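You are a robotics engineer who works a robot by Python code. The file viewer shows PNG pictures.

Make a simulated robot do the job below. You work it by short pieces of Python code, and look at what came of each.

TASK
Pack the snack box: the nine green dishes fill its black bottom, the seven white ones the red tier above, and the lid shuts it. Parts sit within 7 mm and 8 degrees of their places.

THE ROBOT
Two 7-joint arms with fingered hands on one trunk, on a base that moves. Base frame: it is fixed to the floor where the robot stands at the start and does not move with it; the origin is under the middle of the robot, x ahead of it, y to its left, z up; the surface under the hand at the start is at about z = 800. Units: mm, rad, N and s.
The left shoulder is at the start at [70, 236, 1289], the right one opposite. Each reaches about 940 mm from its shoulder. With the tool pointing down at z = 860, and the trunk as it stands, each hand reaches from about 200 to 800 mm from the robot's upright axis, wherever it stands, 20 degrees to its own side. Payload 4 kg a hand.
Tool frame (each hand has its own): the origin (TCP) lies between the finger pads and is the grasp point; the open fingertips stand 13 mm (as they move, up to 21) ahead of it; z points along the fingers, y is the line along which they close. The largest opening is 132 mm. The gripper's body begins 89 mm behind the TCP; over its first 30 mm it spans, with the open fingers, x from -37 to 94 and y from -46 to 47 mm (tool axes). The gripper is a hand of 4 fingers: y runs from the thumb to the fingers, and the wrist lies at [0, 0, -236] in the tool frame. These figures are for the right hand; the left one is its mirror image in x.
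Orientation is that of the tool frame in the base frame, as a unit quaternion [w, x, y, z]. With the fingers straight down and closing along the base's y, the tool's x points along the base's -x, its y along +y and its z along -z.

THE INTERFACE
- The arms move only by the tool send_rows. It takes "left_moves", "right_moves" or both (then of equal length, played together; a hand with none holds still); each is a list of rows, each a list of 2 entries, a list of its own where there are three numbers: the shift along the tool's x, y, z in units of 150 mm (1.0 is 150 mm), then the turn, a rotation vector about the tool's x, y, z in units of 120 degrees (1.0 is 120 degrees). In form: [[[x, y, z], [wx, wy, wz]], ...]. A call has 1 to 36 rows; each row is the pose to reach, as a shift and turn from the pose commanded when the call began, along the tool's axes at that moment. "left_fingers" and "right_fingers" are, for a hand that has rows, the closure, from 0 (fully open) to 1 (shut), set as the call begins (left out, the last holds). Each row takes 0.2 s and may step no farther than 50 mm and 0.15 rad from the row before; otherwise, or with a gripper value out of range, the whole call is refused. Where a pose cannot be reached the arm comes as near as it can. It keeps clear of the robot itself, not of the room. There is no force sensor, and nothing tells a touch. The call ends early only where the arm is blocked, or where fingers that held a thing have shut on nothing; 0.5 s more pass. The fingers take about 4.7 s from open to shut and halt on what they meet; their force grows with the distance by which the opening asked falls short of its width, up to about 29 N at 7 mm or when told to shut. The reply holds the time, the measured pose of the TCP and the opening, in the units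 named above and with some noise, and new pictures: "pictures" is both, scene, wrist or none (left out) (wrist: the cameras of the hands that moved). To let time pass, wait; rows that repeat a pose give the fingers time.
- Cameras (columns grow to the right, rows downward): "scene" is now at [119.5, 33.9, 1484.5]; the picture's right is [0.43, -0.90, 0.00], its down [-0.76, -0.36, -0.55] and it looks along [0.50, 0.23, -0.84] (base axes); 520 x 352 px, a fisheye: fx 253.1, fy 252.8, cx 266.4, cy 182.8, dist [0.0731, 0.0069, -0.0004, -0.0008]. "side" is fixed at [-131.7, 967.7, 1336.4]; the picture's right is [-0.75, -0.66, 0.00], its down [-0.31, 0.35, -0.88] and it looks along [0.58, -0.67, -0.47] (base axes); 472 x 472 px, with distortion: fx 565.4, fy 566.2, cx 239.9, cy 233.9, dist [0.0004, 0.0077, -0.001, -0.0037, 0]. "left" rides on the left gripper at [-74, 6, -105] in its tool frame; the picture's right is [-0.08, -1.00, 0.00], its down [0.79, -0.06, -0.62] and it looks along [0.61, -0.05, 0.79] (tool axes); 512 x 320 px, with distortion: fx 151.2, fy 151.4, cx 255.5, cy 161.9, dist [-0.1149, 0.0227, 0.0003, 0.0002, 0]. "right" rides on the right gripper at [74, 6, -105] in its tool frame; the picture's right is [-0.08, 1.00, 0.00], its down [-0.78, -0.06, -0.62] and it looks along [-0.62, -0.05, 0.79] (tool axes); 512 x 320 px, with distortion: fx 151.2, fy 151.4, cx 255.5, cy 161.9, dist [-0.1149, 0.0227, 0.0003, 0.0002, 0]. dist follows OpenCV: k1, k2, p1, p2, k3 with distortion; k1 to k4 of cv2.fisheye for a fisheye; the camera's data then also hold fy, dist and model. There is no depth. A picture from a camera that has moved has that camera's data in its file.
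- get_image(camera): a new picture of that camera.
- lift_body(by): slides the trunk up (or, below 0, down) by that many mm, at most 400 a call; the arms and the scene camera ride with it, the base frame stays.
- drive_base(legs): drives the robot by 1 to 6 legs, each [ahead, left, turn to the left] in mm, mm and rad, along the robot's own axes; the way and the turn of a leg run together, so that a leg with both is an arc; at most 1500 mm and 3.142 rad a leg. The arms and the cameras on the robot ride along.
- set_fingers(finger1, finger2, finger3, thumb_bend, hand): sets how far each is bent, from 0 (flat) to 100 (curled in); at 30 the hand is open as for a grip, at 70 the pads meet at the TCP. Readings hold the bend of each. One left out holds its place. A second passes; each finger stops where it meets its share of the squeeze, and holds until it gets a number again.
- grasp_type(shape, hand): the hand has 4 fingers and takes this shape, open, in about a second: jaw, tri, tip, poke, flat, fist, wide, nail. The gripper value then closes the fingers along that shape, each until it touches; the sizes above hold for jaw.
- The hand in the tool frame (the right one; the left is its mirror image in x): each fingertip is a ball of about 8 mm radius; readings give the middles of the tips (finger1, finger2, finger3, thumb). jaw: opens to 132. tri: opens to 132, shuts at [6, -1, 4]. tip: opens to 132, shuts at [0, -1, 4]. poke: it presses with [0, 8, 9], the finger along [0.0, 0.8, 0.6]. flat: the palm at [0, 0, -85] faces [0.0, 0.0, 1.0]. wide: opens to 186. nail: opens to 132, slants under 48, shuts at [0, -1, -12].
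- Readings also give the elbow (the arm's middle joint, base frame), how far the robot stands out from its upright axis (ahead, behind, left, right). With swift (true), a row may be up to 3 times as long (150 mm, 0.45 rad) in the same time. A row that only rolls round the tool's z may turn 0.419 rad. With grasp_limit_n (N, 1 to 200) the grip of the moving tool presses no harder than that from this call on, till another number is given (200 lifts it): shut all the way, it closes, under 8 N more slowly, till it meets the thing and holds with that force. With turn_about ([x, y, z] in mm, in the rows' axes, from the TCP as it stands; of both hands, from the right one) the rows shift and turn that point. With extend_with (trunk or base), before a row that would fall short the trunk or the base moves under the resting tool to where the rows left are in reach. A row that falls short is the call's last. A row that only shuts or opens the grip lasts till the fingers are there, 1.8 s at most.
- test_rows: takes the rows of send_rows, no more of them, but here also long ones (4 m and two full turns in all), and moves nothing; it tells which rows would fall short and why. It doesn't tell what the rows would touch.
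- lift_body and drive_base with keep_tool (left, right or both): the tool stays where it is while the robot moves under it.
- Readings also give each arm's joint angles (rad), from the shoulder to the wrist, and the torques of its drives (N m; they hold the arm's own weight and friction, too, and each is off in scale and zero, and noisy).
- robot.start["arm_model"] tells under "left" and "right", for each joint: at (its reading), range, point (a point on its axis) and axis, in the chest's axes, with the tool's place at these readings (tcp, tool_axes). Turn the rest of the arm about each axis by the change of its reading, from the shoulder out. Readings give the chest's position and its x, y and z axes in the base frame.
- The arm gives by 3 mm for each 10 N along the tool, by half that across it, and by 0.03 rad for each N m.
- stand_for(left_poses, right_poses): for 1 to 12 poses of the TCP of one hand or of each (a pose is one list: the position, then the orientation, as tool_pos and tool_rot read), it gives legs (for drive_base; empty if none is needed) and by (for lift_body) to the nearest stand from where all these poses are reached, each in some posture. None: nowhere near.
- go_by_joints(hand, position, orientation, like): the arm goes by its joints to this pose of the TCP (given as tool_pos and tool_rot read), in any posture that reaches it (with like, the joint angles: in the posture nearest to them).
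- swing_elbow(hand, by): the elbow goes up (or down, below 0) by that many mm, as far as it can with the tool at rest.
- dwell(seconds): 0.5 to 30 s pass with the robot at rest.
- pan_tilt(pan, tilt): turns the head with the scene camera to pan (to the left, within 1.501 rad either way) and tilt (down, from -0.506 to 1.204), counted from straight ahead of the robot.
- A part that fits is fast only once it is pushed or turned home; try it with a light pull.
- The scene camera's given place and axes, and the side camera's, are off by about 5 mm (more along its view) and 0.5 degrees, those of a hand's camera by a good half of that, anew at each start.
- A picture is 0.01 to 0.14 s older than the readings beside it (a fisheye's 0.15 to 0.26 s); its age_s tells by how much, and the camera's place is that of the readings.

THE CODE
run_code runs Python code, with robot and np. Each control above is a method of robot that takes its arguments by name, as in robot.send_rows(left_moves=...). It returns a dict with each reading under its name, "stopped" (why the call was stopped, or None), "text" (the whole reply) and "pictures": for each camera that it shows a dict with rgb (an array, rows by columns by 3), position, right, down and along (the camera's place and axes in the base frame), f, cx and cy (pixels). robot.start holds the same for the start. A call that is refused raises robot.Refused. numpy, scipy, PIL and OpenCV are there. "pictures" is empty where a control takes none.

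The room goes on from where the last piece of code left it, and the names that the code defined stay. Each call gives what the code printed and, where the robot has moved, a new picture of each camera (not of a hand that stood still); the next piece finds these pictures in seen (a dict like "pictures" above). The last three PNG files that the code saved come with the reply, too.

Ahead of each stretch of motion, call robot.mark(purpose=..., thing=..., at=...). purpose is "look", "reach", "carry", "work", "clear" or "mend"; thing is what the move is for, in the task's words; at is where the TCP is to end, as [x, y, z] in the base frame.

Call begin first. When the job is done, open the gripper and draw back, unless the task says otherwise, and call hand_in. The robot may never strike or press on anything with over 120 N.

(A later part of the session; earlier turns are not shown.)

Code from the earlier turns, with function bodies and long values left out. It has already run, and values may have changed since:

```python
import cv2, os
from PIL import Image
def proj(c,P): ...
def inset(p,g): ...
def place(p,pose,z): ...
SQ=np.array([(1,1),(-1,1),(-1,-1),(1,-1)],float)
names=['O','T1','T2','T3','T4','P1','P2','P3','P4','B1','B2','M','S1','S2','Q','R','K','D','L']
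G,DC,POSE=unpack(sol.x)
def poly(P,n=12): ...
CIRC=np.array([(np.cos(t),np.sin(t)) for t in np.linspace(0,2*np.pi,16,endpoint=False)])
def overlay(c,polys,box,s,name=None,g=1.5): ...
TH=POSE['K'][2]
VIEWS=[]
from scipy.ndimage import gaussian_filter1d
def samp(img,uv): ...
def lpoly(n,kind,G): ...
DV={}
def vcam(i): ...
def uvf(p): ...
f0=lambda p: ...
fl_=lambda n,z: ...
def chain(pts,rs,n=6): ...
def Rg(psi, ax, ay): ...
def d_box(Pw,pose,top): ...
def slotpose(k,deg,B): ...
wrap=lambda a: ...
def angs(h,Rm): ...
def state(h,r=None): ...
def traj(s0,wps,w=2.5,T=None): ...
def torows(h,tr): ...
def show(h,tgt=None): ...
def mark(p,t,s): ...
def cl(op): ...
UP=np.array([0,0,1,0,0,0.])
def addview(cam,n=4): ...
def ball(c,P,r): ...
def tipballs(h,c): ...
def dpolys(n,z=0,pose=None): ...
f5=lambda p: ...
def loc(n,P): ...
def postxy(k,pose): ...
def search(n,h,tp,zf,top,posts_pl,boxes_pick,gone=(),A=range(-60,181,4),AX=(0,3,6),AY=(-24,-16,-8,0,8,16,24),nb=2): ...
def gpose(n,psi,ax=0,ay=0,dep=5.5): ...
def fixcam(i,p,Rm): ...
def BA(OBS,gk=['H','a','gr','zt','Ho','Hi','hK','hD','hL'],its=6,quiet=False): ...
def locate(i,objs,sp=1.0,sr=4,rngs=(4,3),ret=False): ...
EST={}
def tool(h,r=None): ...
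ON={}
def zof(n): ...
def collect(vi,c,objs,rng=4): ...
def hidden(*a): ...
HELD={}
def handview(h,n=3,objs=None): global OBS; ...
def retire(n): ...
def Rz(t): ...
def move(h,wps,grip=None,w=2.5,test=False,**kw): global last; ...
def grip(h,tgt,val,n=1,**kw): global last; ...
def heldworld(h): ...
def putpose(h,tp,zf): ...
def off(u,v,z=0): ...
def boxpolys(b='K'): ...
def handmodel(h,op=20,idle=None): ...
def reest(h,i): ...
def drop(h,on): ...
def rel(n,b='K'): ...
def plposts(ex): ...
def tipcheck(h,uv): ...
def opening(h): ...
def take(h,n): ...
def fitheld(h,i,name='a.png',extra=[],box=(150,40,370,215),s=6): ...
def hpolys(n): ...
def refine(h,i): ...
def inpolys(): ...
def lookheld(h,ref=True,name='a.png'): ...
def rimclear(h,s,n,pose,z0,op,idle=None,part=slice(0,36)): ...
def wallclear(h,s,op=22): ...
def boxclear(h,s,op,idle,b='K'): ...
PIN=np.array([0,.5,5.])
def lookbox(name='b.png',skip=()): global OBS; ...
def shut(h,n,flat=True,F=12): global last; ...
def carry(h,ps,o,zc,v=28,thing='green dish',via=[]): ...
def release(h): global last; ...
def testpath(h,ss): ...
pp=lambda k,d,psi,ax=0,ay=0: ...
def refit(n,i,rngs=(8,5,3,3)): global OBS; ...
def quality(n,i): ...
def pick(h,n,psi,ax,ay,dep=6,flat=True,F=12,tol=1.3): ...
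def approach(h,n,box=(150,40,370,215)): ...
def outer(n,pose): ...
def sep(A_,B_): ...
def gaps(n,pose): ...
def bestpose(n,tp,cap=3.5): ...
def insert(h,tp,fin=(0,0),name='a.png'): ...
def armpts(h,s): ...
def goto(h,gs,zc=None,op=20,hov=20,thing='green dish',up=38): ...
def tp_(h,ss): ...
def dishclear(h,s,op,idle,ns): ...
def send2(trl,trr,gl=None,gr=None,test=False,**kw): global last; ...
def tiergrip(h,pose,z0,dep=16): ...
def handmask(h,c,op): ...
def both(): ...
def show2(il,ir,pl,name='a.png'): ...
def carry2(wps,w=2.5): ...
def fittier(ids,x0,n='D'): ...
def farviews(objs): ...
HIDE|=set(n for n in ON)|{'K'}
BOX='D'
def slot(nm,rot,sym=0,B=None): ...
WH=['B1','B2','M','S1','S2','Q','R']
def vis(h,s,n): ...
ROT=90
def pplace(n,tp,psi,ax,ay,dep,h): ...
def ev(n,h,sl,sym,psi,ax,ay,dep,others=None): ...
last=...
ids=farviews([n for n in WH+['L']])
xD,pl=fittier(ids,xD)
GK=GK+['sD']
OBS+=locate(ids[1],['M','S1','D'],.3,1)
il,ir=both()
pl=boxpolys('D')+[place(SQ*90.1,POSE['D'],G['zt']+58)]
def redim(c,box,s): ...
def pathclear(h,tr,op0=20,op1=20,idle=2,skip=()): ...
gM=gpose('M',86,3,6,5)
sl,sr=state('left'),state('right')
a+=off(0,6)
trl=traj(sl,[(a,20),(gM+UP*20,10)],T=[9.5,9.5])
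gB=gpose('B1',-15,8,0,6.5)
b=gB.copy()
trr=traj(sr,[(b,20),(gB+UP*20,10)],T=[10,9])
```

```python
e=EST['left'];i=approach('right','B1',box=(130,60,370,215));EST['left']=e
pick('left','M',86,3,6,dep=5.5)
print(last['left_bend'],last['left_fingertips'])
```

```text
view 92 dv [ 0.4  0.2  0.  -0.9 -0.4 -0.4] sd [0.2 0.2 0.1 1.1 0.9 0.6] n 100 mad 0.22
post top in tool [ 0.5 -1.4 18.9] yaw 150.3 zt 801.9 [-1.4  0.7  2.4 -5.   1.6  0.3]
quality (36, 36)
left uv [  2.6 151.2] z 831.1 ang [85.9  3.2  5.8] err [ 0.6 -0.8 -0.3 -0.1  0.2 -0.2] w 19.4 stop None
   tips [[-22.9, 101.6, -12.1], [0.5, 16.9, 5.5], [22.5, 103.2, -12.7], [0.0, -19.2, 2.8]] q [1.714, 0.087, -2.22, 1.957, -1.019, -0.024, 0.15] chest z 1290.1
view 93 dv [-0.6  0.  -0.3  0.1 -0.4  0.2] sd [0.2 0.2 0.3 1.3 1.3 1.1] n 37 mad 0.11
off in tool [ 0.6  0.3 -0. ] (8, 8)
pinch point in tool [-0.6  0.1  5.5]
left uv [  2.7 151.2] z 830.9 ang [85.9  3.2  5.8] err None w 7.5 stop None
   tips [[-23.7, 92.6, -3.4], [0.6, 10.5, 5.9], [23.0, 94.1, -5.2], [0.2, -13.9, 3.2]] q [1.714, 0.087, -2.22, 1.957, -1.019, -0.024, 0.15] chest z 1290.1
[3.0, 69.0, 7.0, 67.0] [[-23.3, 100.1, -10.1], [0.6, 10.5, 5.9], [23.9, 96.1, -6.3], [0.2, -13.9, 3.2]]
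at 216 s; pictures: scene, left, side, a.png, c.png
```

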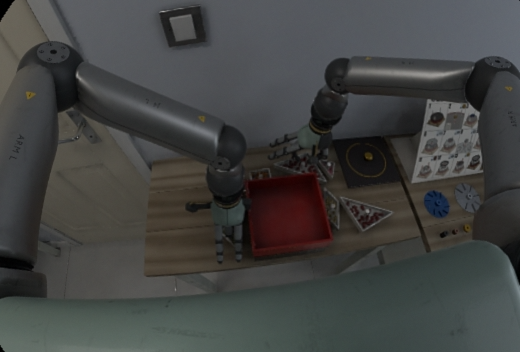

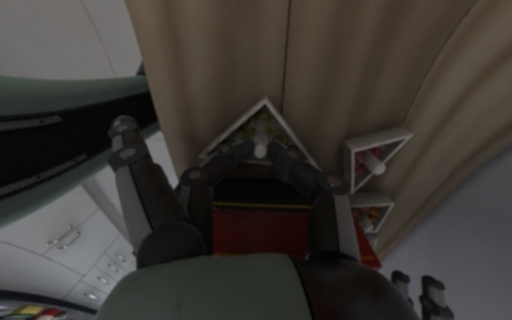

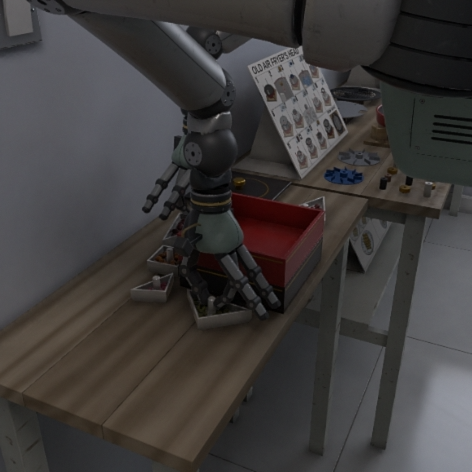

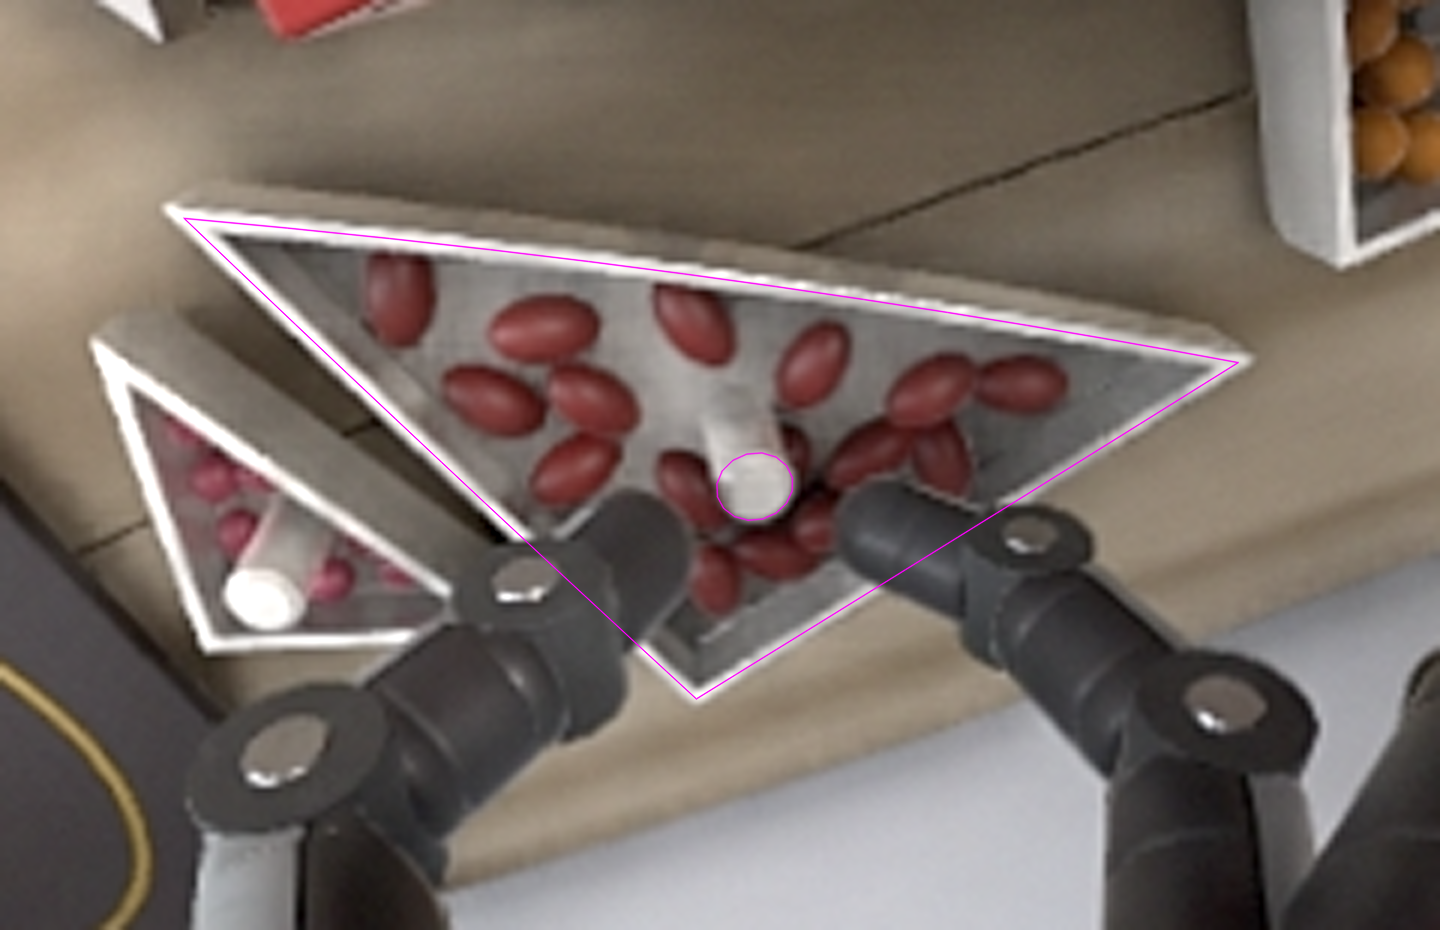

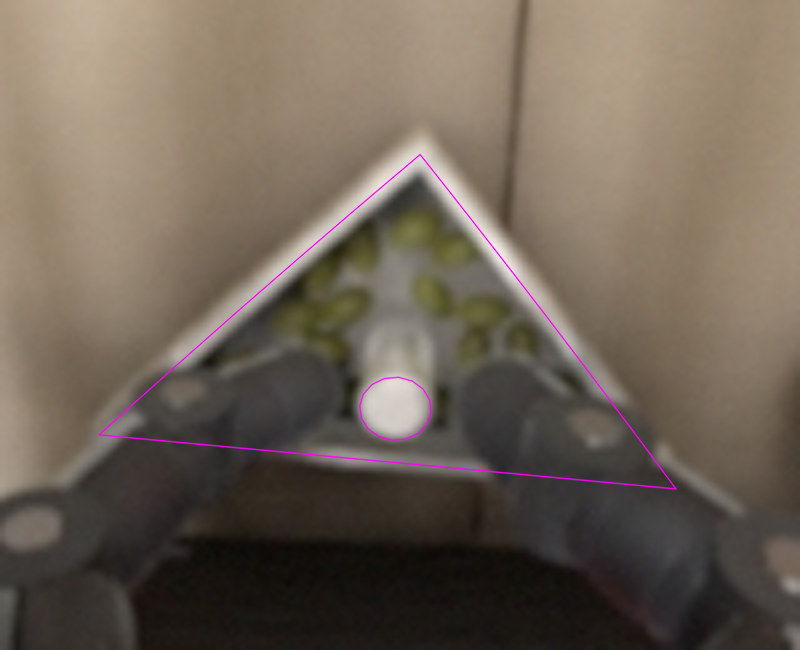

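```python
def heldclear(h,tr):
    n,t,Rl=HELD[h];pl=poly(np.c_[inset(lpoly(n,'ridge',G)[0],-1.5),np.zeros(len(lpoly(n,'ridge',G)[0]))],25);L_=np.vstack([pl+[0,0,z] for z in(-29,-7)])@Rl.T+t;o=[];o2=[]
    oth=[np.vstack([poly(place(inset(lpoly(m,'ridge',G)[0],-1.5),POSE[m],z),40) for z in zof(m)+np.array([0,11,22])]+[place(CIRC*6,POSE[m],zof(m)+z) for z in(28,35)]) for m in WH if m not in[x[0] for x in HELD.values()]]
    from scipy.spatial import cKDTree;T=cKDTree(np.vstack(oth))
    for s in tr:
        Pw=s[:3]+(L_-PIN)@Rg(*s[3:]).T;o.append(round(d_box(Pw,POSE['D'],zof('D')+G['hD']).min()));o2.append(round(T.query(Pw)[0].min()))
    print('held-box',o,'\nheld-dish',o2);return min(o),min(o2)
def carryw(h,ps,o,via=[],zc=62,v=26,go=True,first=None):
    s0=state(h);hi=ps[2]+zc;d=(ps+o-s0);L_=np.linalg.norm(d[:2])
    w0=s0+UP*(hi-s0[2]-20)+(0 if first is None else first);w1=s0+d*min(.2,20/L_);w1[2]=hi;w2=ps+o;w2[2]=hi
    wps=[(s0+UP*14,8),(w0,20),(w1,20)]+via+[(w2,v),(ps+o,10)];tr=traj(s0,wps)
    c=heldclear(h,tr);hb=min(boxclear(h,s,10,4,'D').min() for s in tr);print('hand-box',hb)
    if go:
        assert c[0]>=2 and hb>2;mark('carry','white dish',ps);move(h,wps)
    else: move(h,wps,test=True)
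tp=slot('M',ROT);ps=putpose('left',tp,G['fD']);print(ps)
carryw('left',ps,off(-8,-8,16));i=lookheld('left');print(last['left_bend'])
```

```text
[461.22403366 364.69624318 888.6284412   44.99742354   3.24300603
   5.79060439]
held-box [33, 33, 33, 33, 33, 33, 31, 23, 16, 19, 19, 19, 19, 16, 13, 9, 9, 9, 9, 9] 
held-dish [33, 33, 34, 35, 44, 59, 72, 85, 97, 103, 103, 100, 99, 99, 92, 83, 74, 66, 61, 59]
hand-box 12.5
left uv [51.1 49.4] z 904.9 ang [44.8  3.2  6.1] err [-0.6 -0.1  0.2 -0.2 -0.   0.3] w 104.5 stop None
   tips [[-22.7, 101.5, -11.1], [0.6, 10.5, 5.9], [23.9, 96.1, -6.3], [0.2, -13.9, 3.2]] q [1.918, -0.176, -2.15, 1.752, -1.009, 0.229, -0.483] chest z 1288.2
view 94 dv [-0.2 -0.6 -0.2  1.8  0.1  0.3] sd [0.2 0.3 0.2 1.1 1.  1. ] n 99 mad 0.29
zt 801.8 floor 57.3 {}
held M dx [ 0.5 -1.1 -0.3 -0.6 -1.3 -0.3 -0.4] sd [0.2 0.1 0.5 1.4 1.1 0.6 0.2] n 33 mad 0.27 | in box [52.5 51.5] bottom 73.8 yaw 0.1 tilt [-0.8 -1.5]
[1.0, 69.0, 8.0, 67.0]
at 221 s; pictures: scene, left, side, a.png
```

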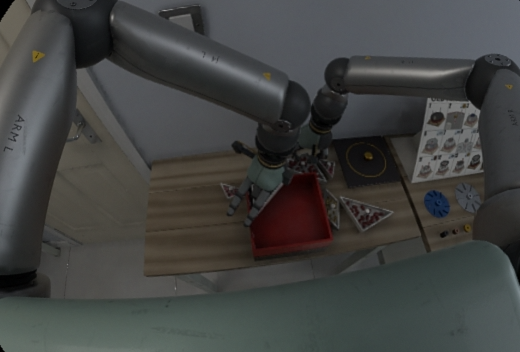

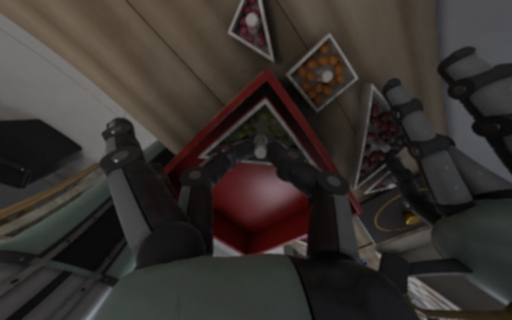

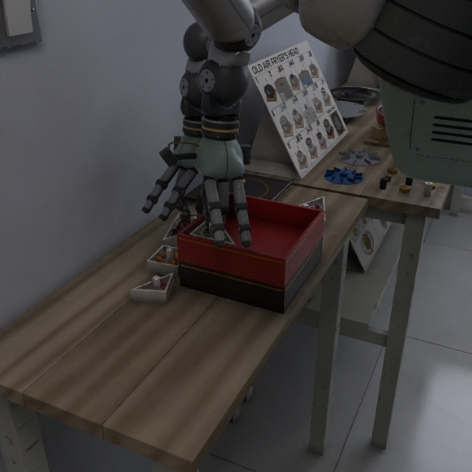

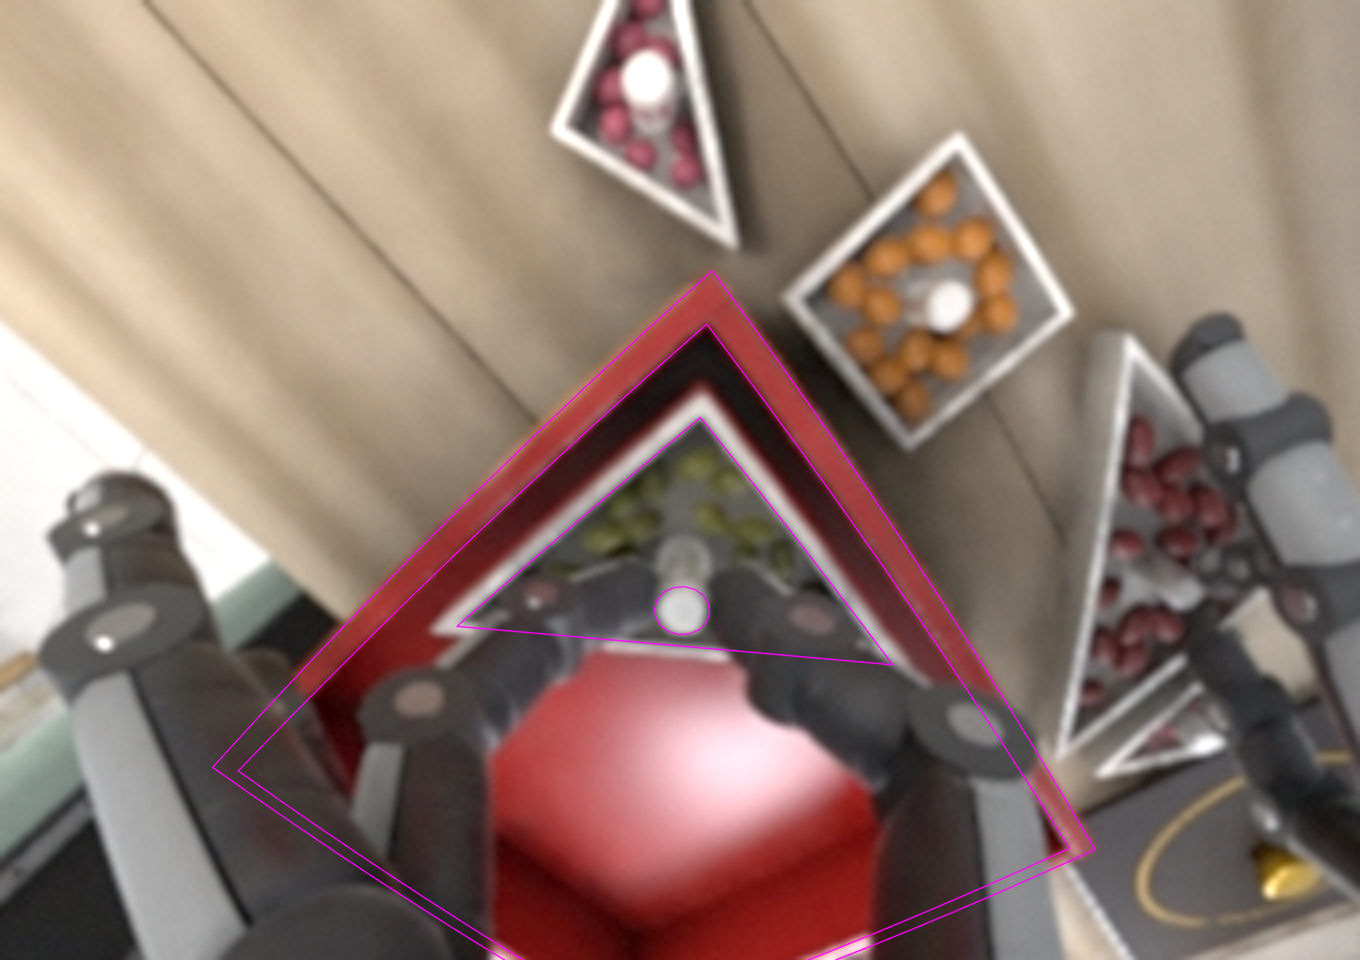

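```python
tp=slot('M',ROT);ps=putpose('left',tp,G['fD']);print(uvf(ps),ps)
for b in(2,8,11): print(boxclear('left',ps+UP*-.6,9,b,'D'),boxclear('left',ps+UP*-.6,17,b,'D'))
def tipclear(h,s): 
    Pw=s[:3]+(np.array(last[h+'_fingertips'])-PIN)@Rg(*s[3:]).T;return (d_box(Pw,POSE['D'],zof('D')+G['hD'])-8).round(1),[np.r_[uvf(p),p[2]].round(0) for p in Pw]
print(tipclear('left',ps))
wps=[(ps+off(-1.5,-1.2,7),4),(ps+UP*2,3),(ps+UP*-.6,2.5)]
print([boxclear('left',s,9,10,'D') for s in traj(state('left'),wps,2)])
```

```text
[59.28172648 58.00864466] [460.61428285 365.24432671 888.31485533  44.71415369   3.20311353
   6.11705984]
[1.6 4.6 6.2] [-1.   2.   6.2]
[1.6 4.6 2.1] [-1.   2.   2.1]
[1.6 4.6 0.1] [-1.   2.   0.1]
(array([42.6, 14.8,  5.6, 13.3]), [array([  4., 144., 912.]), array([ 52.,  65., 888.]), array([-25., 108., 902.]), array([ 69.,  47., 889.])])
[array([16.9, 17.4,  8. ]), array([14.7, 15.7,  6.7]), array([11.7, 13.2,  5.3]), array([ 8.6, 10.9,  4.6]), array([5.9, 8.8, 4.3]), array([3.8, 7.1, 3.3]), array([2.4, 5.7, 2.3]), array([1.8, 4.9, 1.2]), array([1.6, 4.6, 0.8])]
at 221 s; pictures: none, as the robot has not moved
```

```python
move('left',wps,w=2);i=lookheld('left',False);print(gaps('M',np.r_[heldworld('left')[0][:2],np.arctan2(*heldworld('left')[1][[1,0],0])]),last['left_bend'])
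```

```text
left uv [58.9 58.4] z 888.3 ang [44.8  3.2  6. ] err [-0.4  0.3  0.5  0.1 -0.  -0.2] w 104.4 stop None
   tips [[-22.7, 101.5, -11.1], [0.6, 10.5, 5.9], [23.9, 96.1, -6.3], [0.2, -12.7, 3.8]] q [1.887, -0.168, -2.185, 1.731, -0.991, 0.204, -0.511] chest z 1288.3
view 95 dv [ 0.3  0.4 -0.7 -0.3  0.4  0.4] sd [0.3 0.3 0.3 1.2 1.2 1.1] n 74 mad 0.23
held M dx [ 1.1 -1.2  0.  -0.3 -0.7  0.6 -0.3] sd [0.3 0.2 0.5 1.5 1.3 0.7 0.2] n 27 mad 0.31 | in box [59.8 59.1] bottom 57.1 yaw -0.7 tilt [-0.4 -0.8]
{'+u': np.float64(0.9846980570156774), '-u': np.float64(92.67460355522928), '+v': np.float64(1.4709978300685123), '-v': np.float64(91.06375084302849)} [1.0, 69.0, 8.0, 67.0]
at 223 s; pictures: scene, left, side, a.png
```

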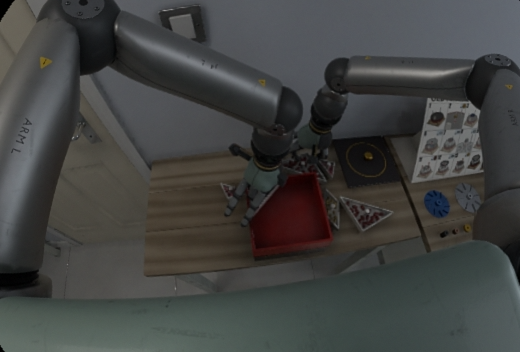

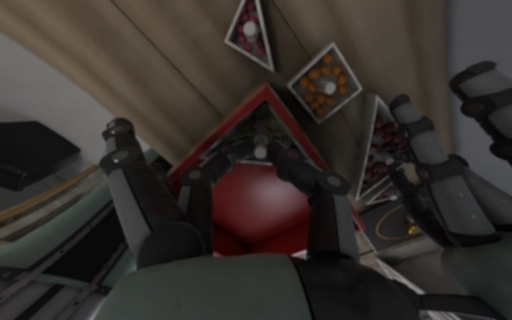

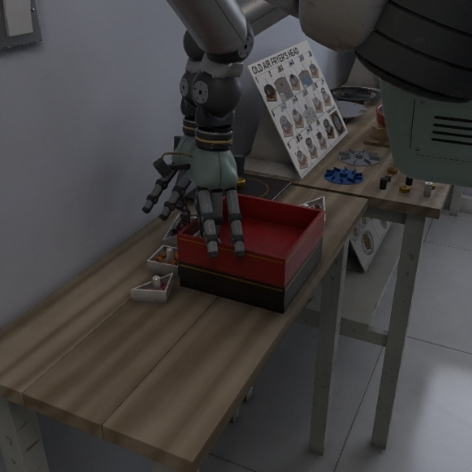

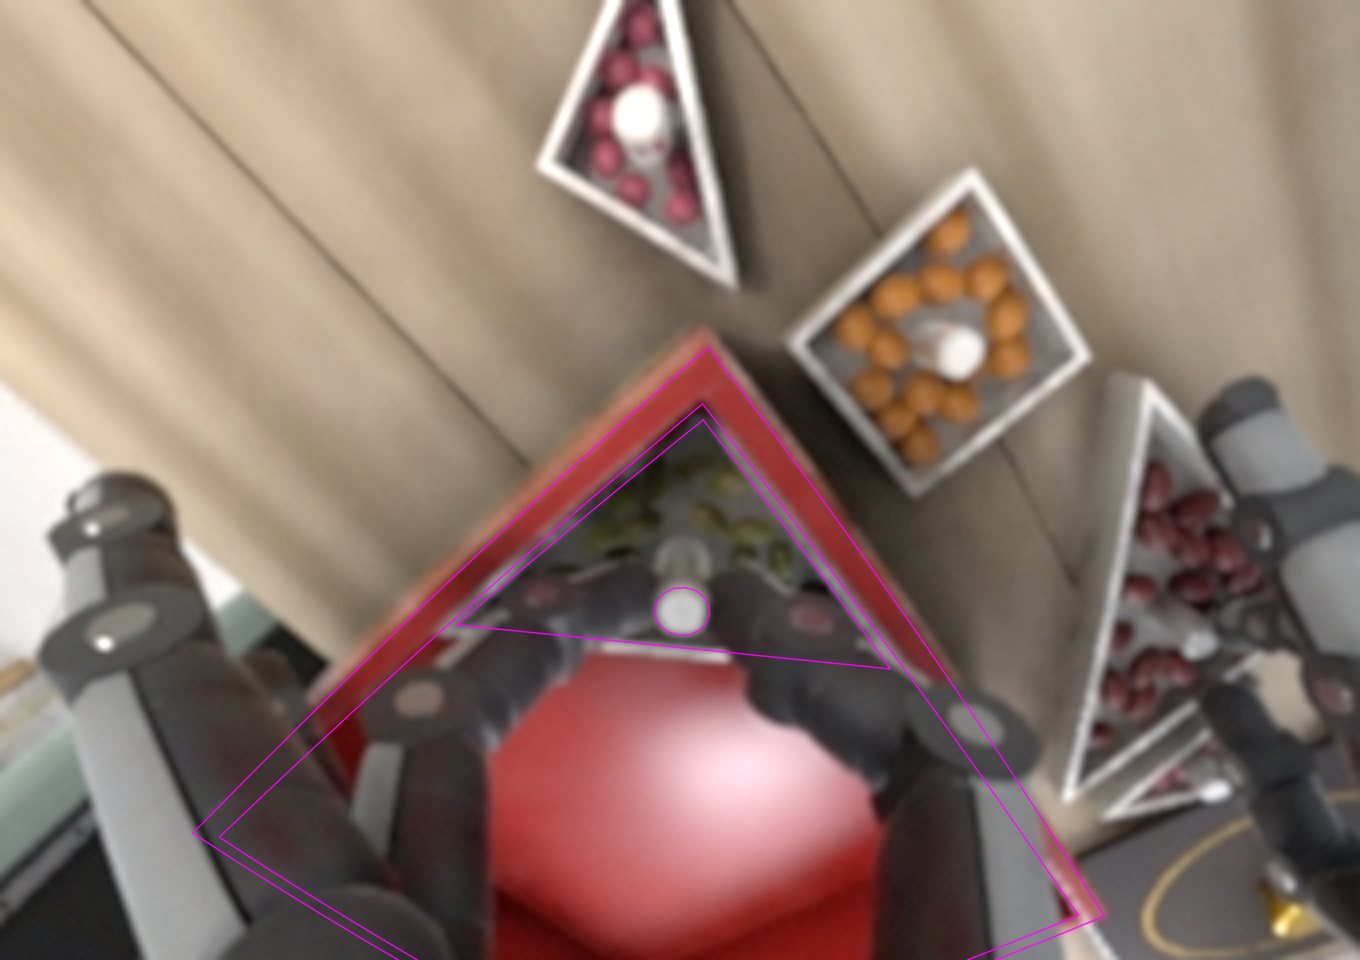

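```python
ev('S1','left','Sc',0,64,1,-5,4.8,['Q'])
def release(h,f2=65.5,tb=65.5):
    global last
    e=EST.get(h);mark('clear','white dish',state(h)+UP*50)
    if last[h+'_shape']=='fingers':
        last=robot.set_fingers(finger2=f2,thumb_bend=tb,hand=h);show(h)
    else: grip(h,None,cl(17),n=1)
    if e is not None: EST[h]=e
    print(last[h+'_bend'],opening(h));assert opening(h)>14.5;drop(h,'f'+BOX)
def gotow(h,gs,op=19,hov=20,sh=0,via=[],go=True,hi=937,thing='white dish',o2=0):
    s0=state(h);d=gs-s0;L_=np.linalg.norm(d[:2]);w0=s0+UP*14+sh
    w1=s0+d*min(.15,15/L_);w1[2]=hi;w2=gs+o2;w2[2]=hi-6
    wps=[(w0,7),(w0+UP*18,14),(w1,20)]+via+[(w2,30),(gs+UP*hov,17)];tr=traj(s0,wps);pathclear(h,tr,17,17,6)
    if not go: return move(h,wps,test=True)
    assert min(boxclear(h,s,20,6,'D').min() for s in tr[4:])>5
    mark('reach',thing,gs);move(h,wps,grip=cl(op))
release('left',66.2,65.3)
gS=gpose('S1',64,1,-5,4.8);gotow('left',gS,op=17.5,go=False)
```

```text
S1 psi 64 ax 1 ay -5 dep 4.8 | pick box 25.6 rim 1.4 dish 46.0 vis (np.float64(1.0), True) | psi 89.0 shut [64.2 20.6 12.5] open [67.7 18.3] relaxed 23.4 34.6
left uv [59.5 57.8] z 888.5 ang [44.8  3.2  6. ] err None w 109.4 stop None
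   tips [[-23.3, 102.6, -13.7], [0.3, 14.5, 4.5], [22.9, 101.4, -11.7], [0.2, -17.9, 3.3]] q [1.885, -0.168, -2.185, 1.731, -0.991, 0.202, -0.511] chest z 1288.2
[1.0, 66.0, 1.0, 65.0] 16.4
left 15 box [0.0, 2.5, 6.7, 10.2, 16.2, 20.9, 23.3, 29.4, 38.9, 41.3, 40.3, 40.3, 40.3, 40.3, 39.3] 
  dish [1.9, 1.9, 3.6, 10.7, 22.1, 33.6, 46.3, 53.7, 60.7, 59.5, 51.3, 35.8, 21.7, 13.0, 10.0] wall 100
15 every row is in reach
left fingertips at the last pose, as now bent (base frame): [[395.0, 498.0, 869.0], [477.0, 459.0, 851.0], [388.0, 453.0, 872.0], [510.0, 453.0, 853.0]]
at 224 s; pictures: scene, left, side
```

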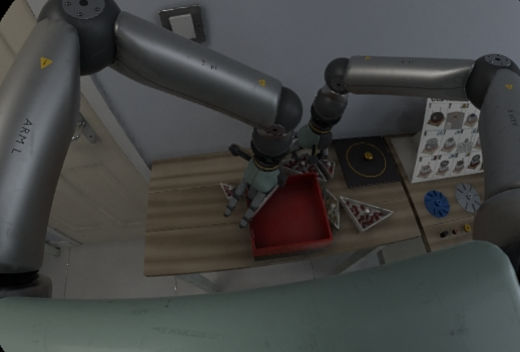

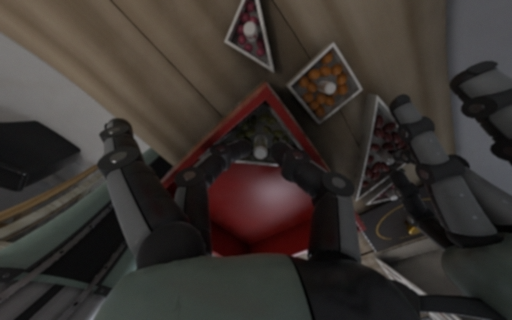

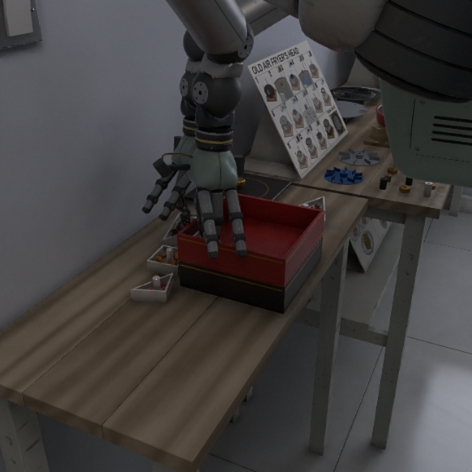

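```python
def gotow(h,gs,op=19,hov=20,sh=0,via=[],go=True,hi=937,thing='white dish',o2=0):
    s0=state(h);d=gs-s0;L_=np.linalg.norm(d[:2]);w0=s0+UP*14+sh
    w1=s0+d*min(.15,15/L_);w1[2]=hi;w2=gs+o2;w2[2]=hi-6
    wps=[(w0,7),(w0+UP*18,14),(w1,20)]+via+[(w2,30),(gs+UP*hov,17)];tr=traj(s0,wps);pathclear(h,tr,17,17,6)
    if not go: return move(h,wps,test=True)
    assert min(boxclear(h,s,20,6,'D').min() for s in tr[4:])>5
    if last[h+'_shape']=='fingers':
        move(h,wps[:3],w=2);wps=wps[3:]
    mark('reach',thing,gs);move(h,wps,grip=cl(op))
def lookbox(name='b.png',skip=()):
    global OBS
    ob=[n for n in names if n not in skip and n not in HIDE and n not in[x[0] for x in HELD.values()]]
    j=addview('scene',4);OBS+=locate(j,ob,1.2,2)
    k=addview('side',4);DV[k]=DV[88].copy();OBS+=locate(k,ob,.3,1)
    BA(OBS,gk=GK,its=3,quiet=True);print({n:tuple(map(str,rel(n,BOX))) for n in ON if ON[n]=='f'+BOX},uvf(POSE['D']).round(1),np.degrees(POSE['D'][2]-TH).round(2),'floor',G['fD'])
    a=overlay(vcam(j),inpolys(),(238,165,342,265),8,g=2.5);b=overlay(vcam(k),inpolys(),(170,165,330,325),5,g=2.2);Image.fromarray(np.hstack([a,b])).save(name)
gotow('left',gS,op=17.5);i=approach('left','S1');lookbox(skip=('B1','S1','S2','Q'))
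```

```text
left 15 box [0.0, 2.5, 6.7, 10.2, 16.2, 20.9, 23.3, 29.4, 38.9, 41.3, 40.3, 40.3, 40.3, 40.3, 39.3] 
  dish [1.9, 1.9, 3.6, 10.7, 22.1, 33.6, 46.3, 53.7, 60.7, 59.5, 51.3, 35.8, 21.7, 13.0, 10.0] wall 100
left uv [66.4 69.3] z 936.0 ang [47.9  2.8  4. ] err [-1.2 -0.8 -1.   0.2 -0.1 -0.3] w 109.5 stop None
   tips [[-23.3, 102.6, -13.7], [0.3, 14.5, 4.5], [23.1, 106.8, -15.5], [0.2, -17.9, 3.3]] q [1.967, -0.068, -2.119, 1.792, -1.021, 0.274, -0.496] chest z 1288.2
left uv [116.4 137.9] z 853.3 ang [64.1  1.  -4.8] err [1.6 1.2 1.3 0.1 0.  0.2] w 17.2 stop None
   tips [[-23.3, 101.8, -11.8], [0.7, 16.7, 5.2], [23.5, 103.5, -11.6], [0.2, -17.9, 3.3]] q [1.772, 0.187, -2.246, 1.696, -0.853, 0.176, -0.532] chest z 1287.9
view 96 dv [-0.1 -0.1  0.5  0.2 -0.2  0.2] sd [0.3 0.3 0.3 1.4 1.4 1.3] n 26 mad 0.24
post top in tool [-0.2  1.3 20.8] yaw -25.6 zt 801.7 [-2.8  1.3  0.7 -5.2 -0.6  2.5]
quality (13, 13)
view 97 dv [ 1.1  0.4  1.3  0.5 -0.6 -0.2] sd [0.7 0.8 0.6 1.1 1.1 1. ] n 172 mad 0.37
view 98 dv [ 0.  -0.  -0.  -0.1 -0.2  0.2] sd [0.3 0.3 0.3 0.3 0.3 0.8] n 81 mad 0.39
{'M': ('[60.2 58.5]', '-0.7')} [ 0.  -1.8] -0.53 floor 57.3
at 228 s; pictures: scene, left, side, a.png, b.png
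```

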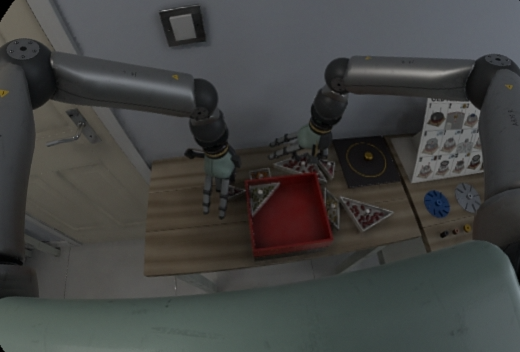

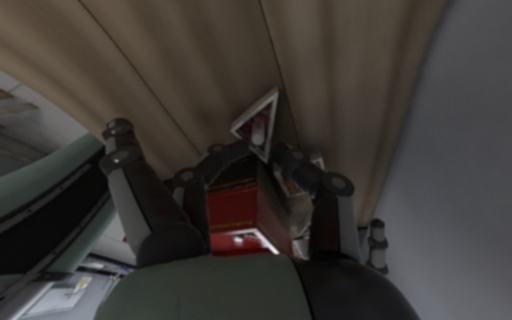

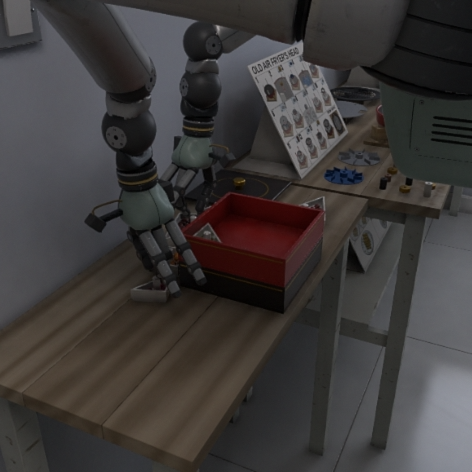

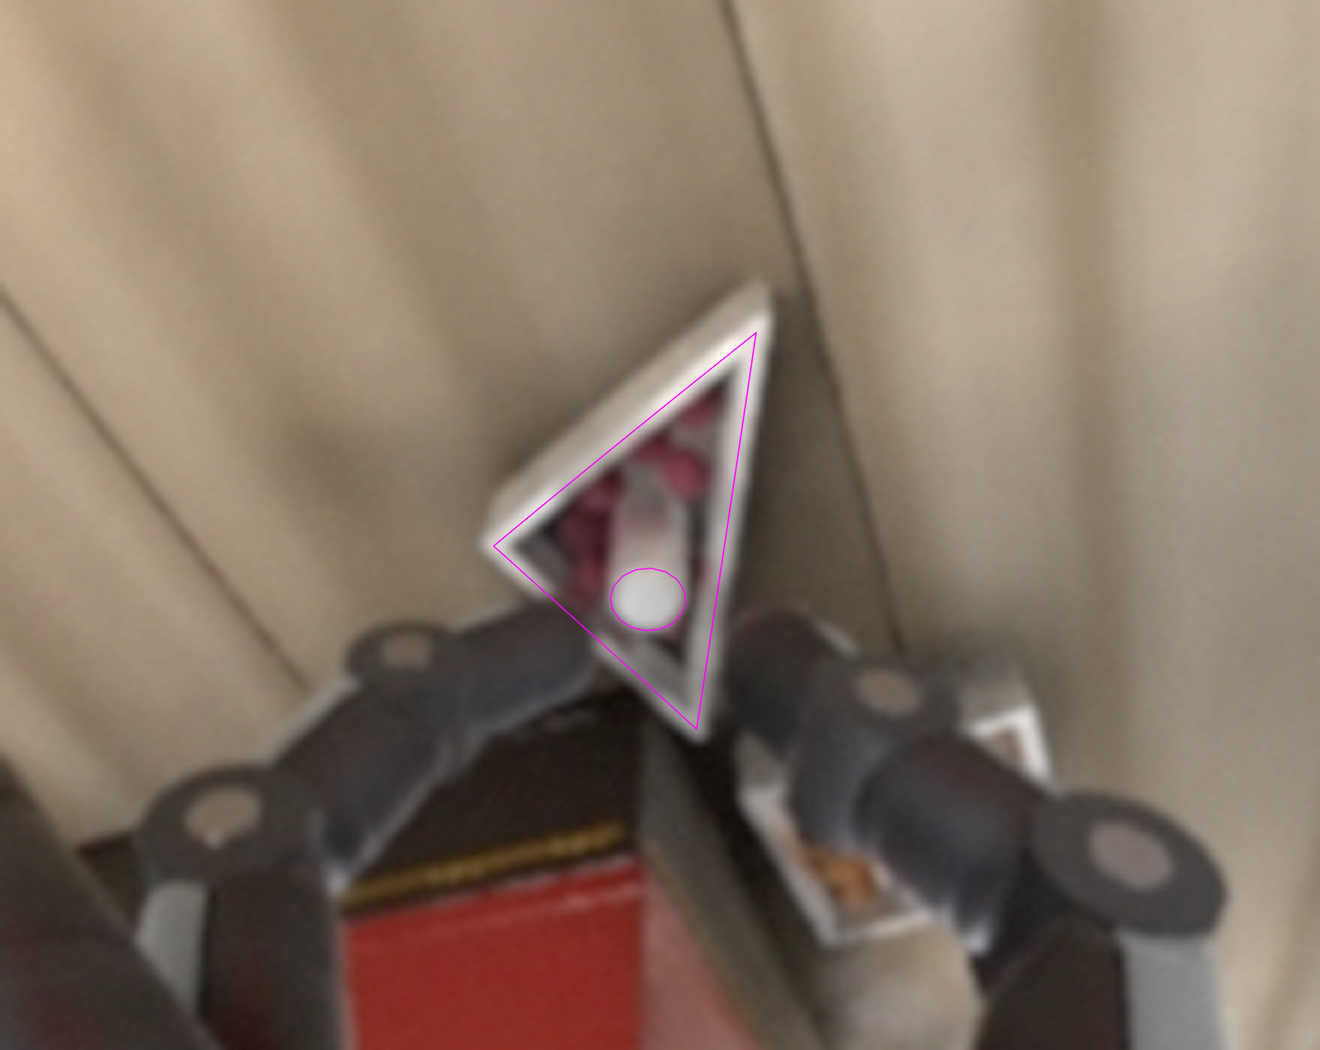

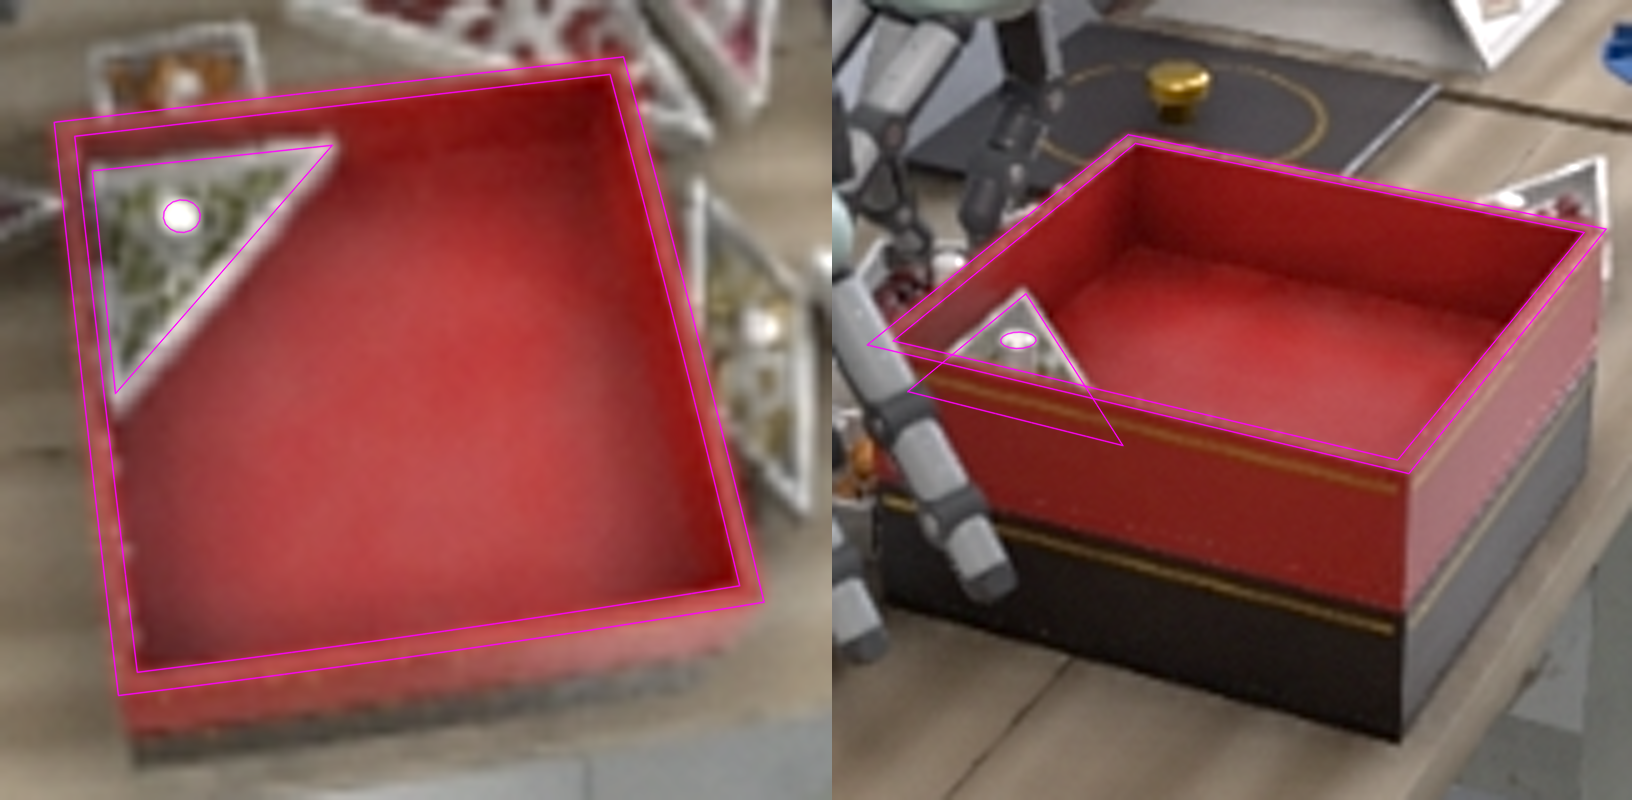

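```python
i=approach('right','B1',box=(130,60,370,215));assert quality('B1',i)[0]>25
mark('reach','white dish',gB);pick('right','B1',-15,8,0,dep=6.5);print(last['right_bend'])
tp=slot('Ba',ROT);ps=putpose('right',tp,G['fD']);print(ps)
carryw('right',ps,off(8,0,51),zc=63);i=lookheld('right');print(last['right_bend'])
```

```text
view 99 dv [ 0.4  0.3  0.  -0.9 -0.4 -0.4] sd [0.2 0.2 0.1 1.1 0.8 0.6] n 99 mad 0.19
post top in tool [ 0.6 -1.6 18.8] yaw 150.3 zt 801.7 [-1.4  0.6  2.5 -5.1  1.5  0.4]
quality (36, 36)
right uv [170.6 -88.5] z 830.1 ang [-15.2   7.7   0. ] err [ 0.1 -0.1 -0.1 -0.2 -0.3  0. ] w 19.3 stop None
   tips [[23.2, 103.1, -11.9], [0.2, 17.6, 5.9], [-22.9, 102.6, -13.0], [-0.2, -18.8, 3.2]] q [1.569, 0.654, -2.028, 1.648, -0.983, 0.003, 1.25] chest z 1287.9
view 100 dv [ 0.1 -0.2  0.1 -0.3 -0.9 -0.2] sd [0.2 0.2 0.1 1.1 0.9 0.7] n 84 mad 0.23
off in tool [-0.3 -0.4  0.2] (36, 36)
pinch point in tool [0.3 0.9 4.3]
right uv [170.6 -88.5] z 829.9 ang [-15.2   7.7   0. ] err None w 7.6 stop None
   tips [[23.6, 92.0, -4.6], [0.3, 11.5, 5.1], [-23.3, 93.4, -3.5], [-0.5, -13.1, 2.9]] q [1.569, 0.654, -2.028, 1.648, -0.981, 0.003, 1.251] chest z 1287.9
[2.0, 68.0, 0.0, 68.0]
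[3.62351771e+02 2.75788499e+02 8.87241064e+02 1.40172616e+01
 7.68130105e+00 3.87157013e-02]
held-box [31, 31, 31, 31, 31, 31, 30, 24, 18, 20, 20, 20, 20, 20, 20, 20, 19, 15, 11, 9] 
held-dish [13, 13, 14, 17, 31, 45, 62, 78, 68, 53, 41, 33, 29, 39, 47, 56, 65, 68, 67, 66]
hand-box 22.4
right uv [-52.4  -0.4] z 940.2 ang [13.9  8.1 -0. ] err [-1.   0.8  2.  -0.1  0.4 -0. ] w 103.4 stop None
   tips [[22.0, 102.5, -12.4], [0.3, 11.3, 4.7], [-22.6, 103.8, -12.9], [-0.5, -13.1, 2.9]] q [1.756, 0.614, -1.916, 2.452, -1.162, -0.084, 1.545] chest z 1289.1
view 101 dv [-0.4  0.8  1.1  0.5 -1.4  0.4] sd [0.3 0.3 0.2 1.3 1.1 1.2] n 56 mad 0.38
zt 801.8 floor 57.3 {'M': ('[60.5 58.9]', '-0.2')}
held B1 dx [ 0.4 -0.9 -0.  -0.8  0.2 -1.2  0.1] sd [0.1 0.2 0.2 0.3 0.3 0.2 0.2] n 75 mad 0.12 | in box [-52.5  -0.5] bottom 109.8 yaw -178.9 tilt [ 0.4 -1.1]
[1.0, 68.0, 0.0, 68.0]
at 236 s; pictures: scene, right, side, c.png, a.png
```

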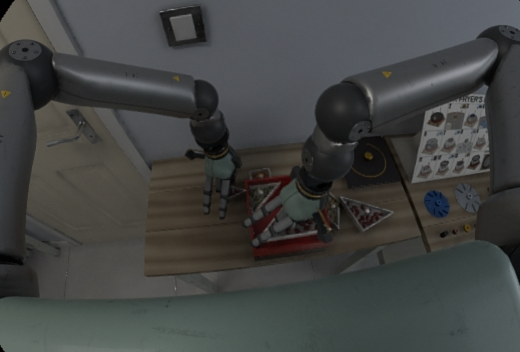

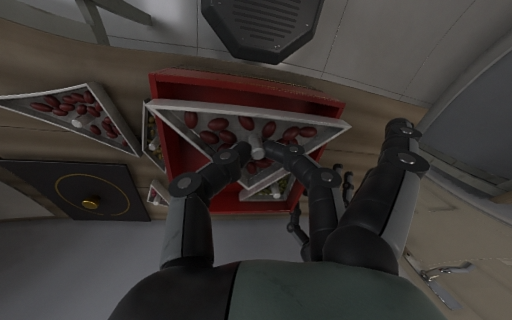

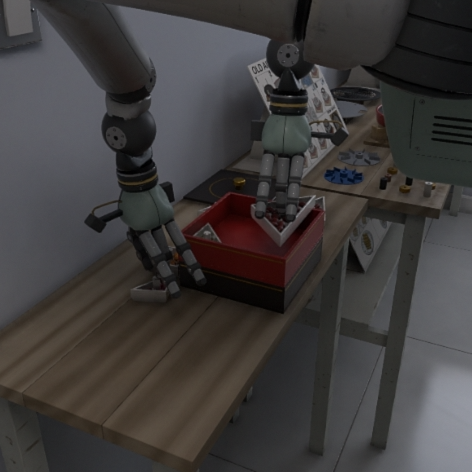

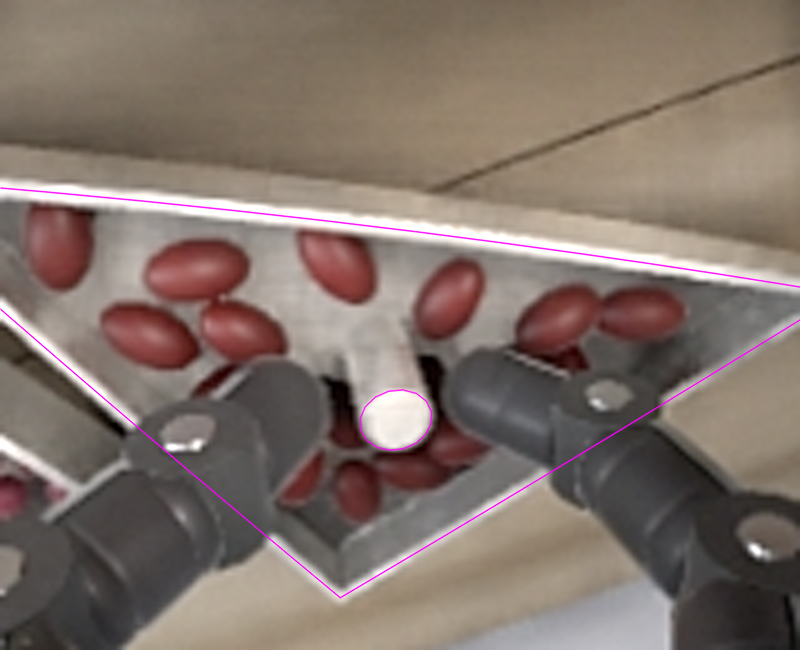

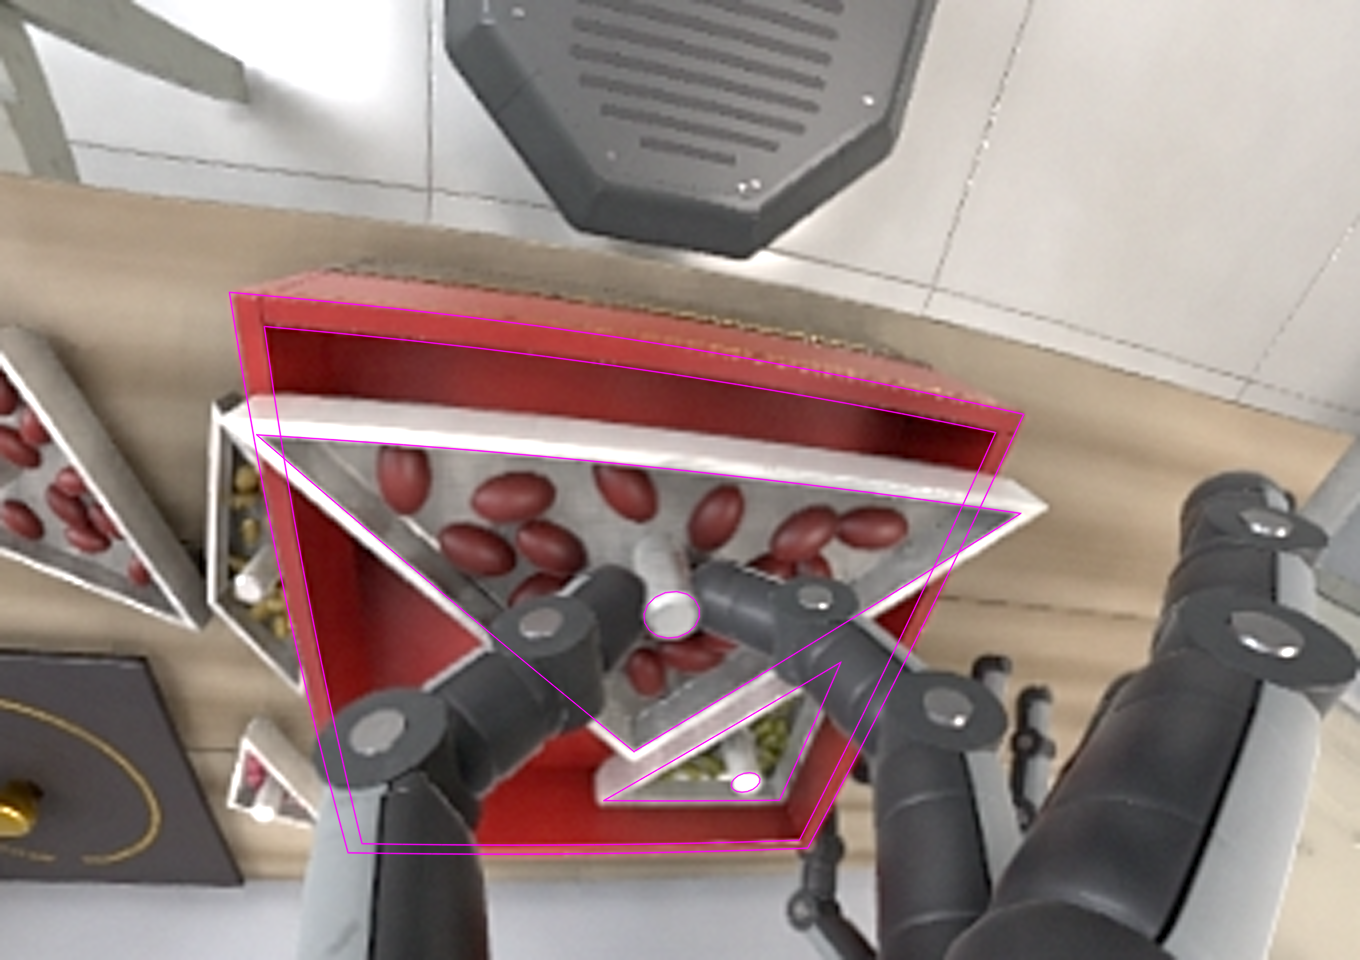

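```python
def hpose(h):
    Pw,Rw=heldworld(h);return np.r_[(Pw-18*Rw[:,2])[:2],np.arctan2(Rw[1,0],Rw[0,0])]
def hgaps(h): print({k:round(float(v),1) for k,v in gaps(HELD[h][0],hpose(h)).items() if v<10})
tp=slot('Ba',ROT);ps=putpose('right',tp,G['fD'])
wps=[(ps+off(7.5,0,46),4),(ps+off(6,0,30),7),(ps+off(2,.5,9),8),(ps+off(0,.8,2),4),(ps+off(-.2,.8,-.6),2.5)]
tr=traj(state('right'),wps,2);heldclear('right',tr);print(boxclear('right',tr[-1],9,2,'D'))
move('right',wps,w=2);i=lookheld('right',False);hgaps('right')
```

```text
held-box [7, 5, 3, 2, 2, 2, 2, 2, 2, 1, 1, 1] 
held-dish [66, 65, 64, 62, 61, 62, 63, 63, 64, 65, 65, 65]
[15.2 24.5  6.3]
right uv [-59.5   0.9] z 887.2 ang [12.7  8.   0.1] err [-0.1  1.   0.4 -0.1 -0.1  0.1] w 103.3 stop None
   tips [[22.0, 102.5, -12.4], [0.3, 11.3, 4.7], [-22.6, 103.8, -12.9], [-0.5, -13.1, 2.9]] q [1.62, 0.588, -1.988, 2.395, -1.124, -0.251, 1.497] chest z 1289.2
view 102 dv [-0.3  0.   0.4 -0.2 -0.1 -0.3] sd [0.3 0.4 0.4 1.3 1.2 1.3] n 42 mad 0.31
held B1 dx [ 0.  -0.5 -0.2  0.2  0.3 -1.5  0.1] sd [0.5 0.3 0.5 0.4 0.3 0.3 0.2] n 41 mad 0.12 | in box [-59.8   0.7] bottom 57.3 yaw -179.8 tilt [ 0.  -0.1]
{'-u': 0.9, '+v': 2.0, '-v': 3.1}
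at 239 s; pictures: scene, right, side, a.png
```

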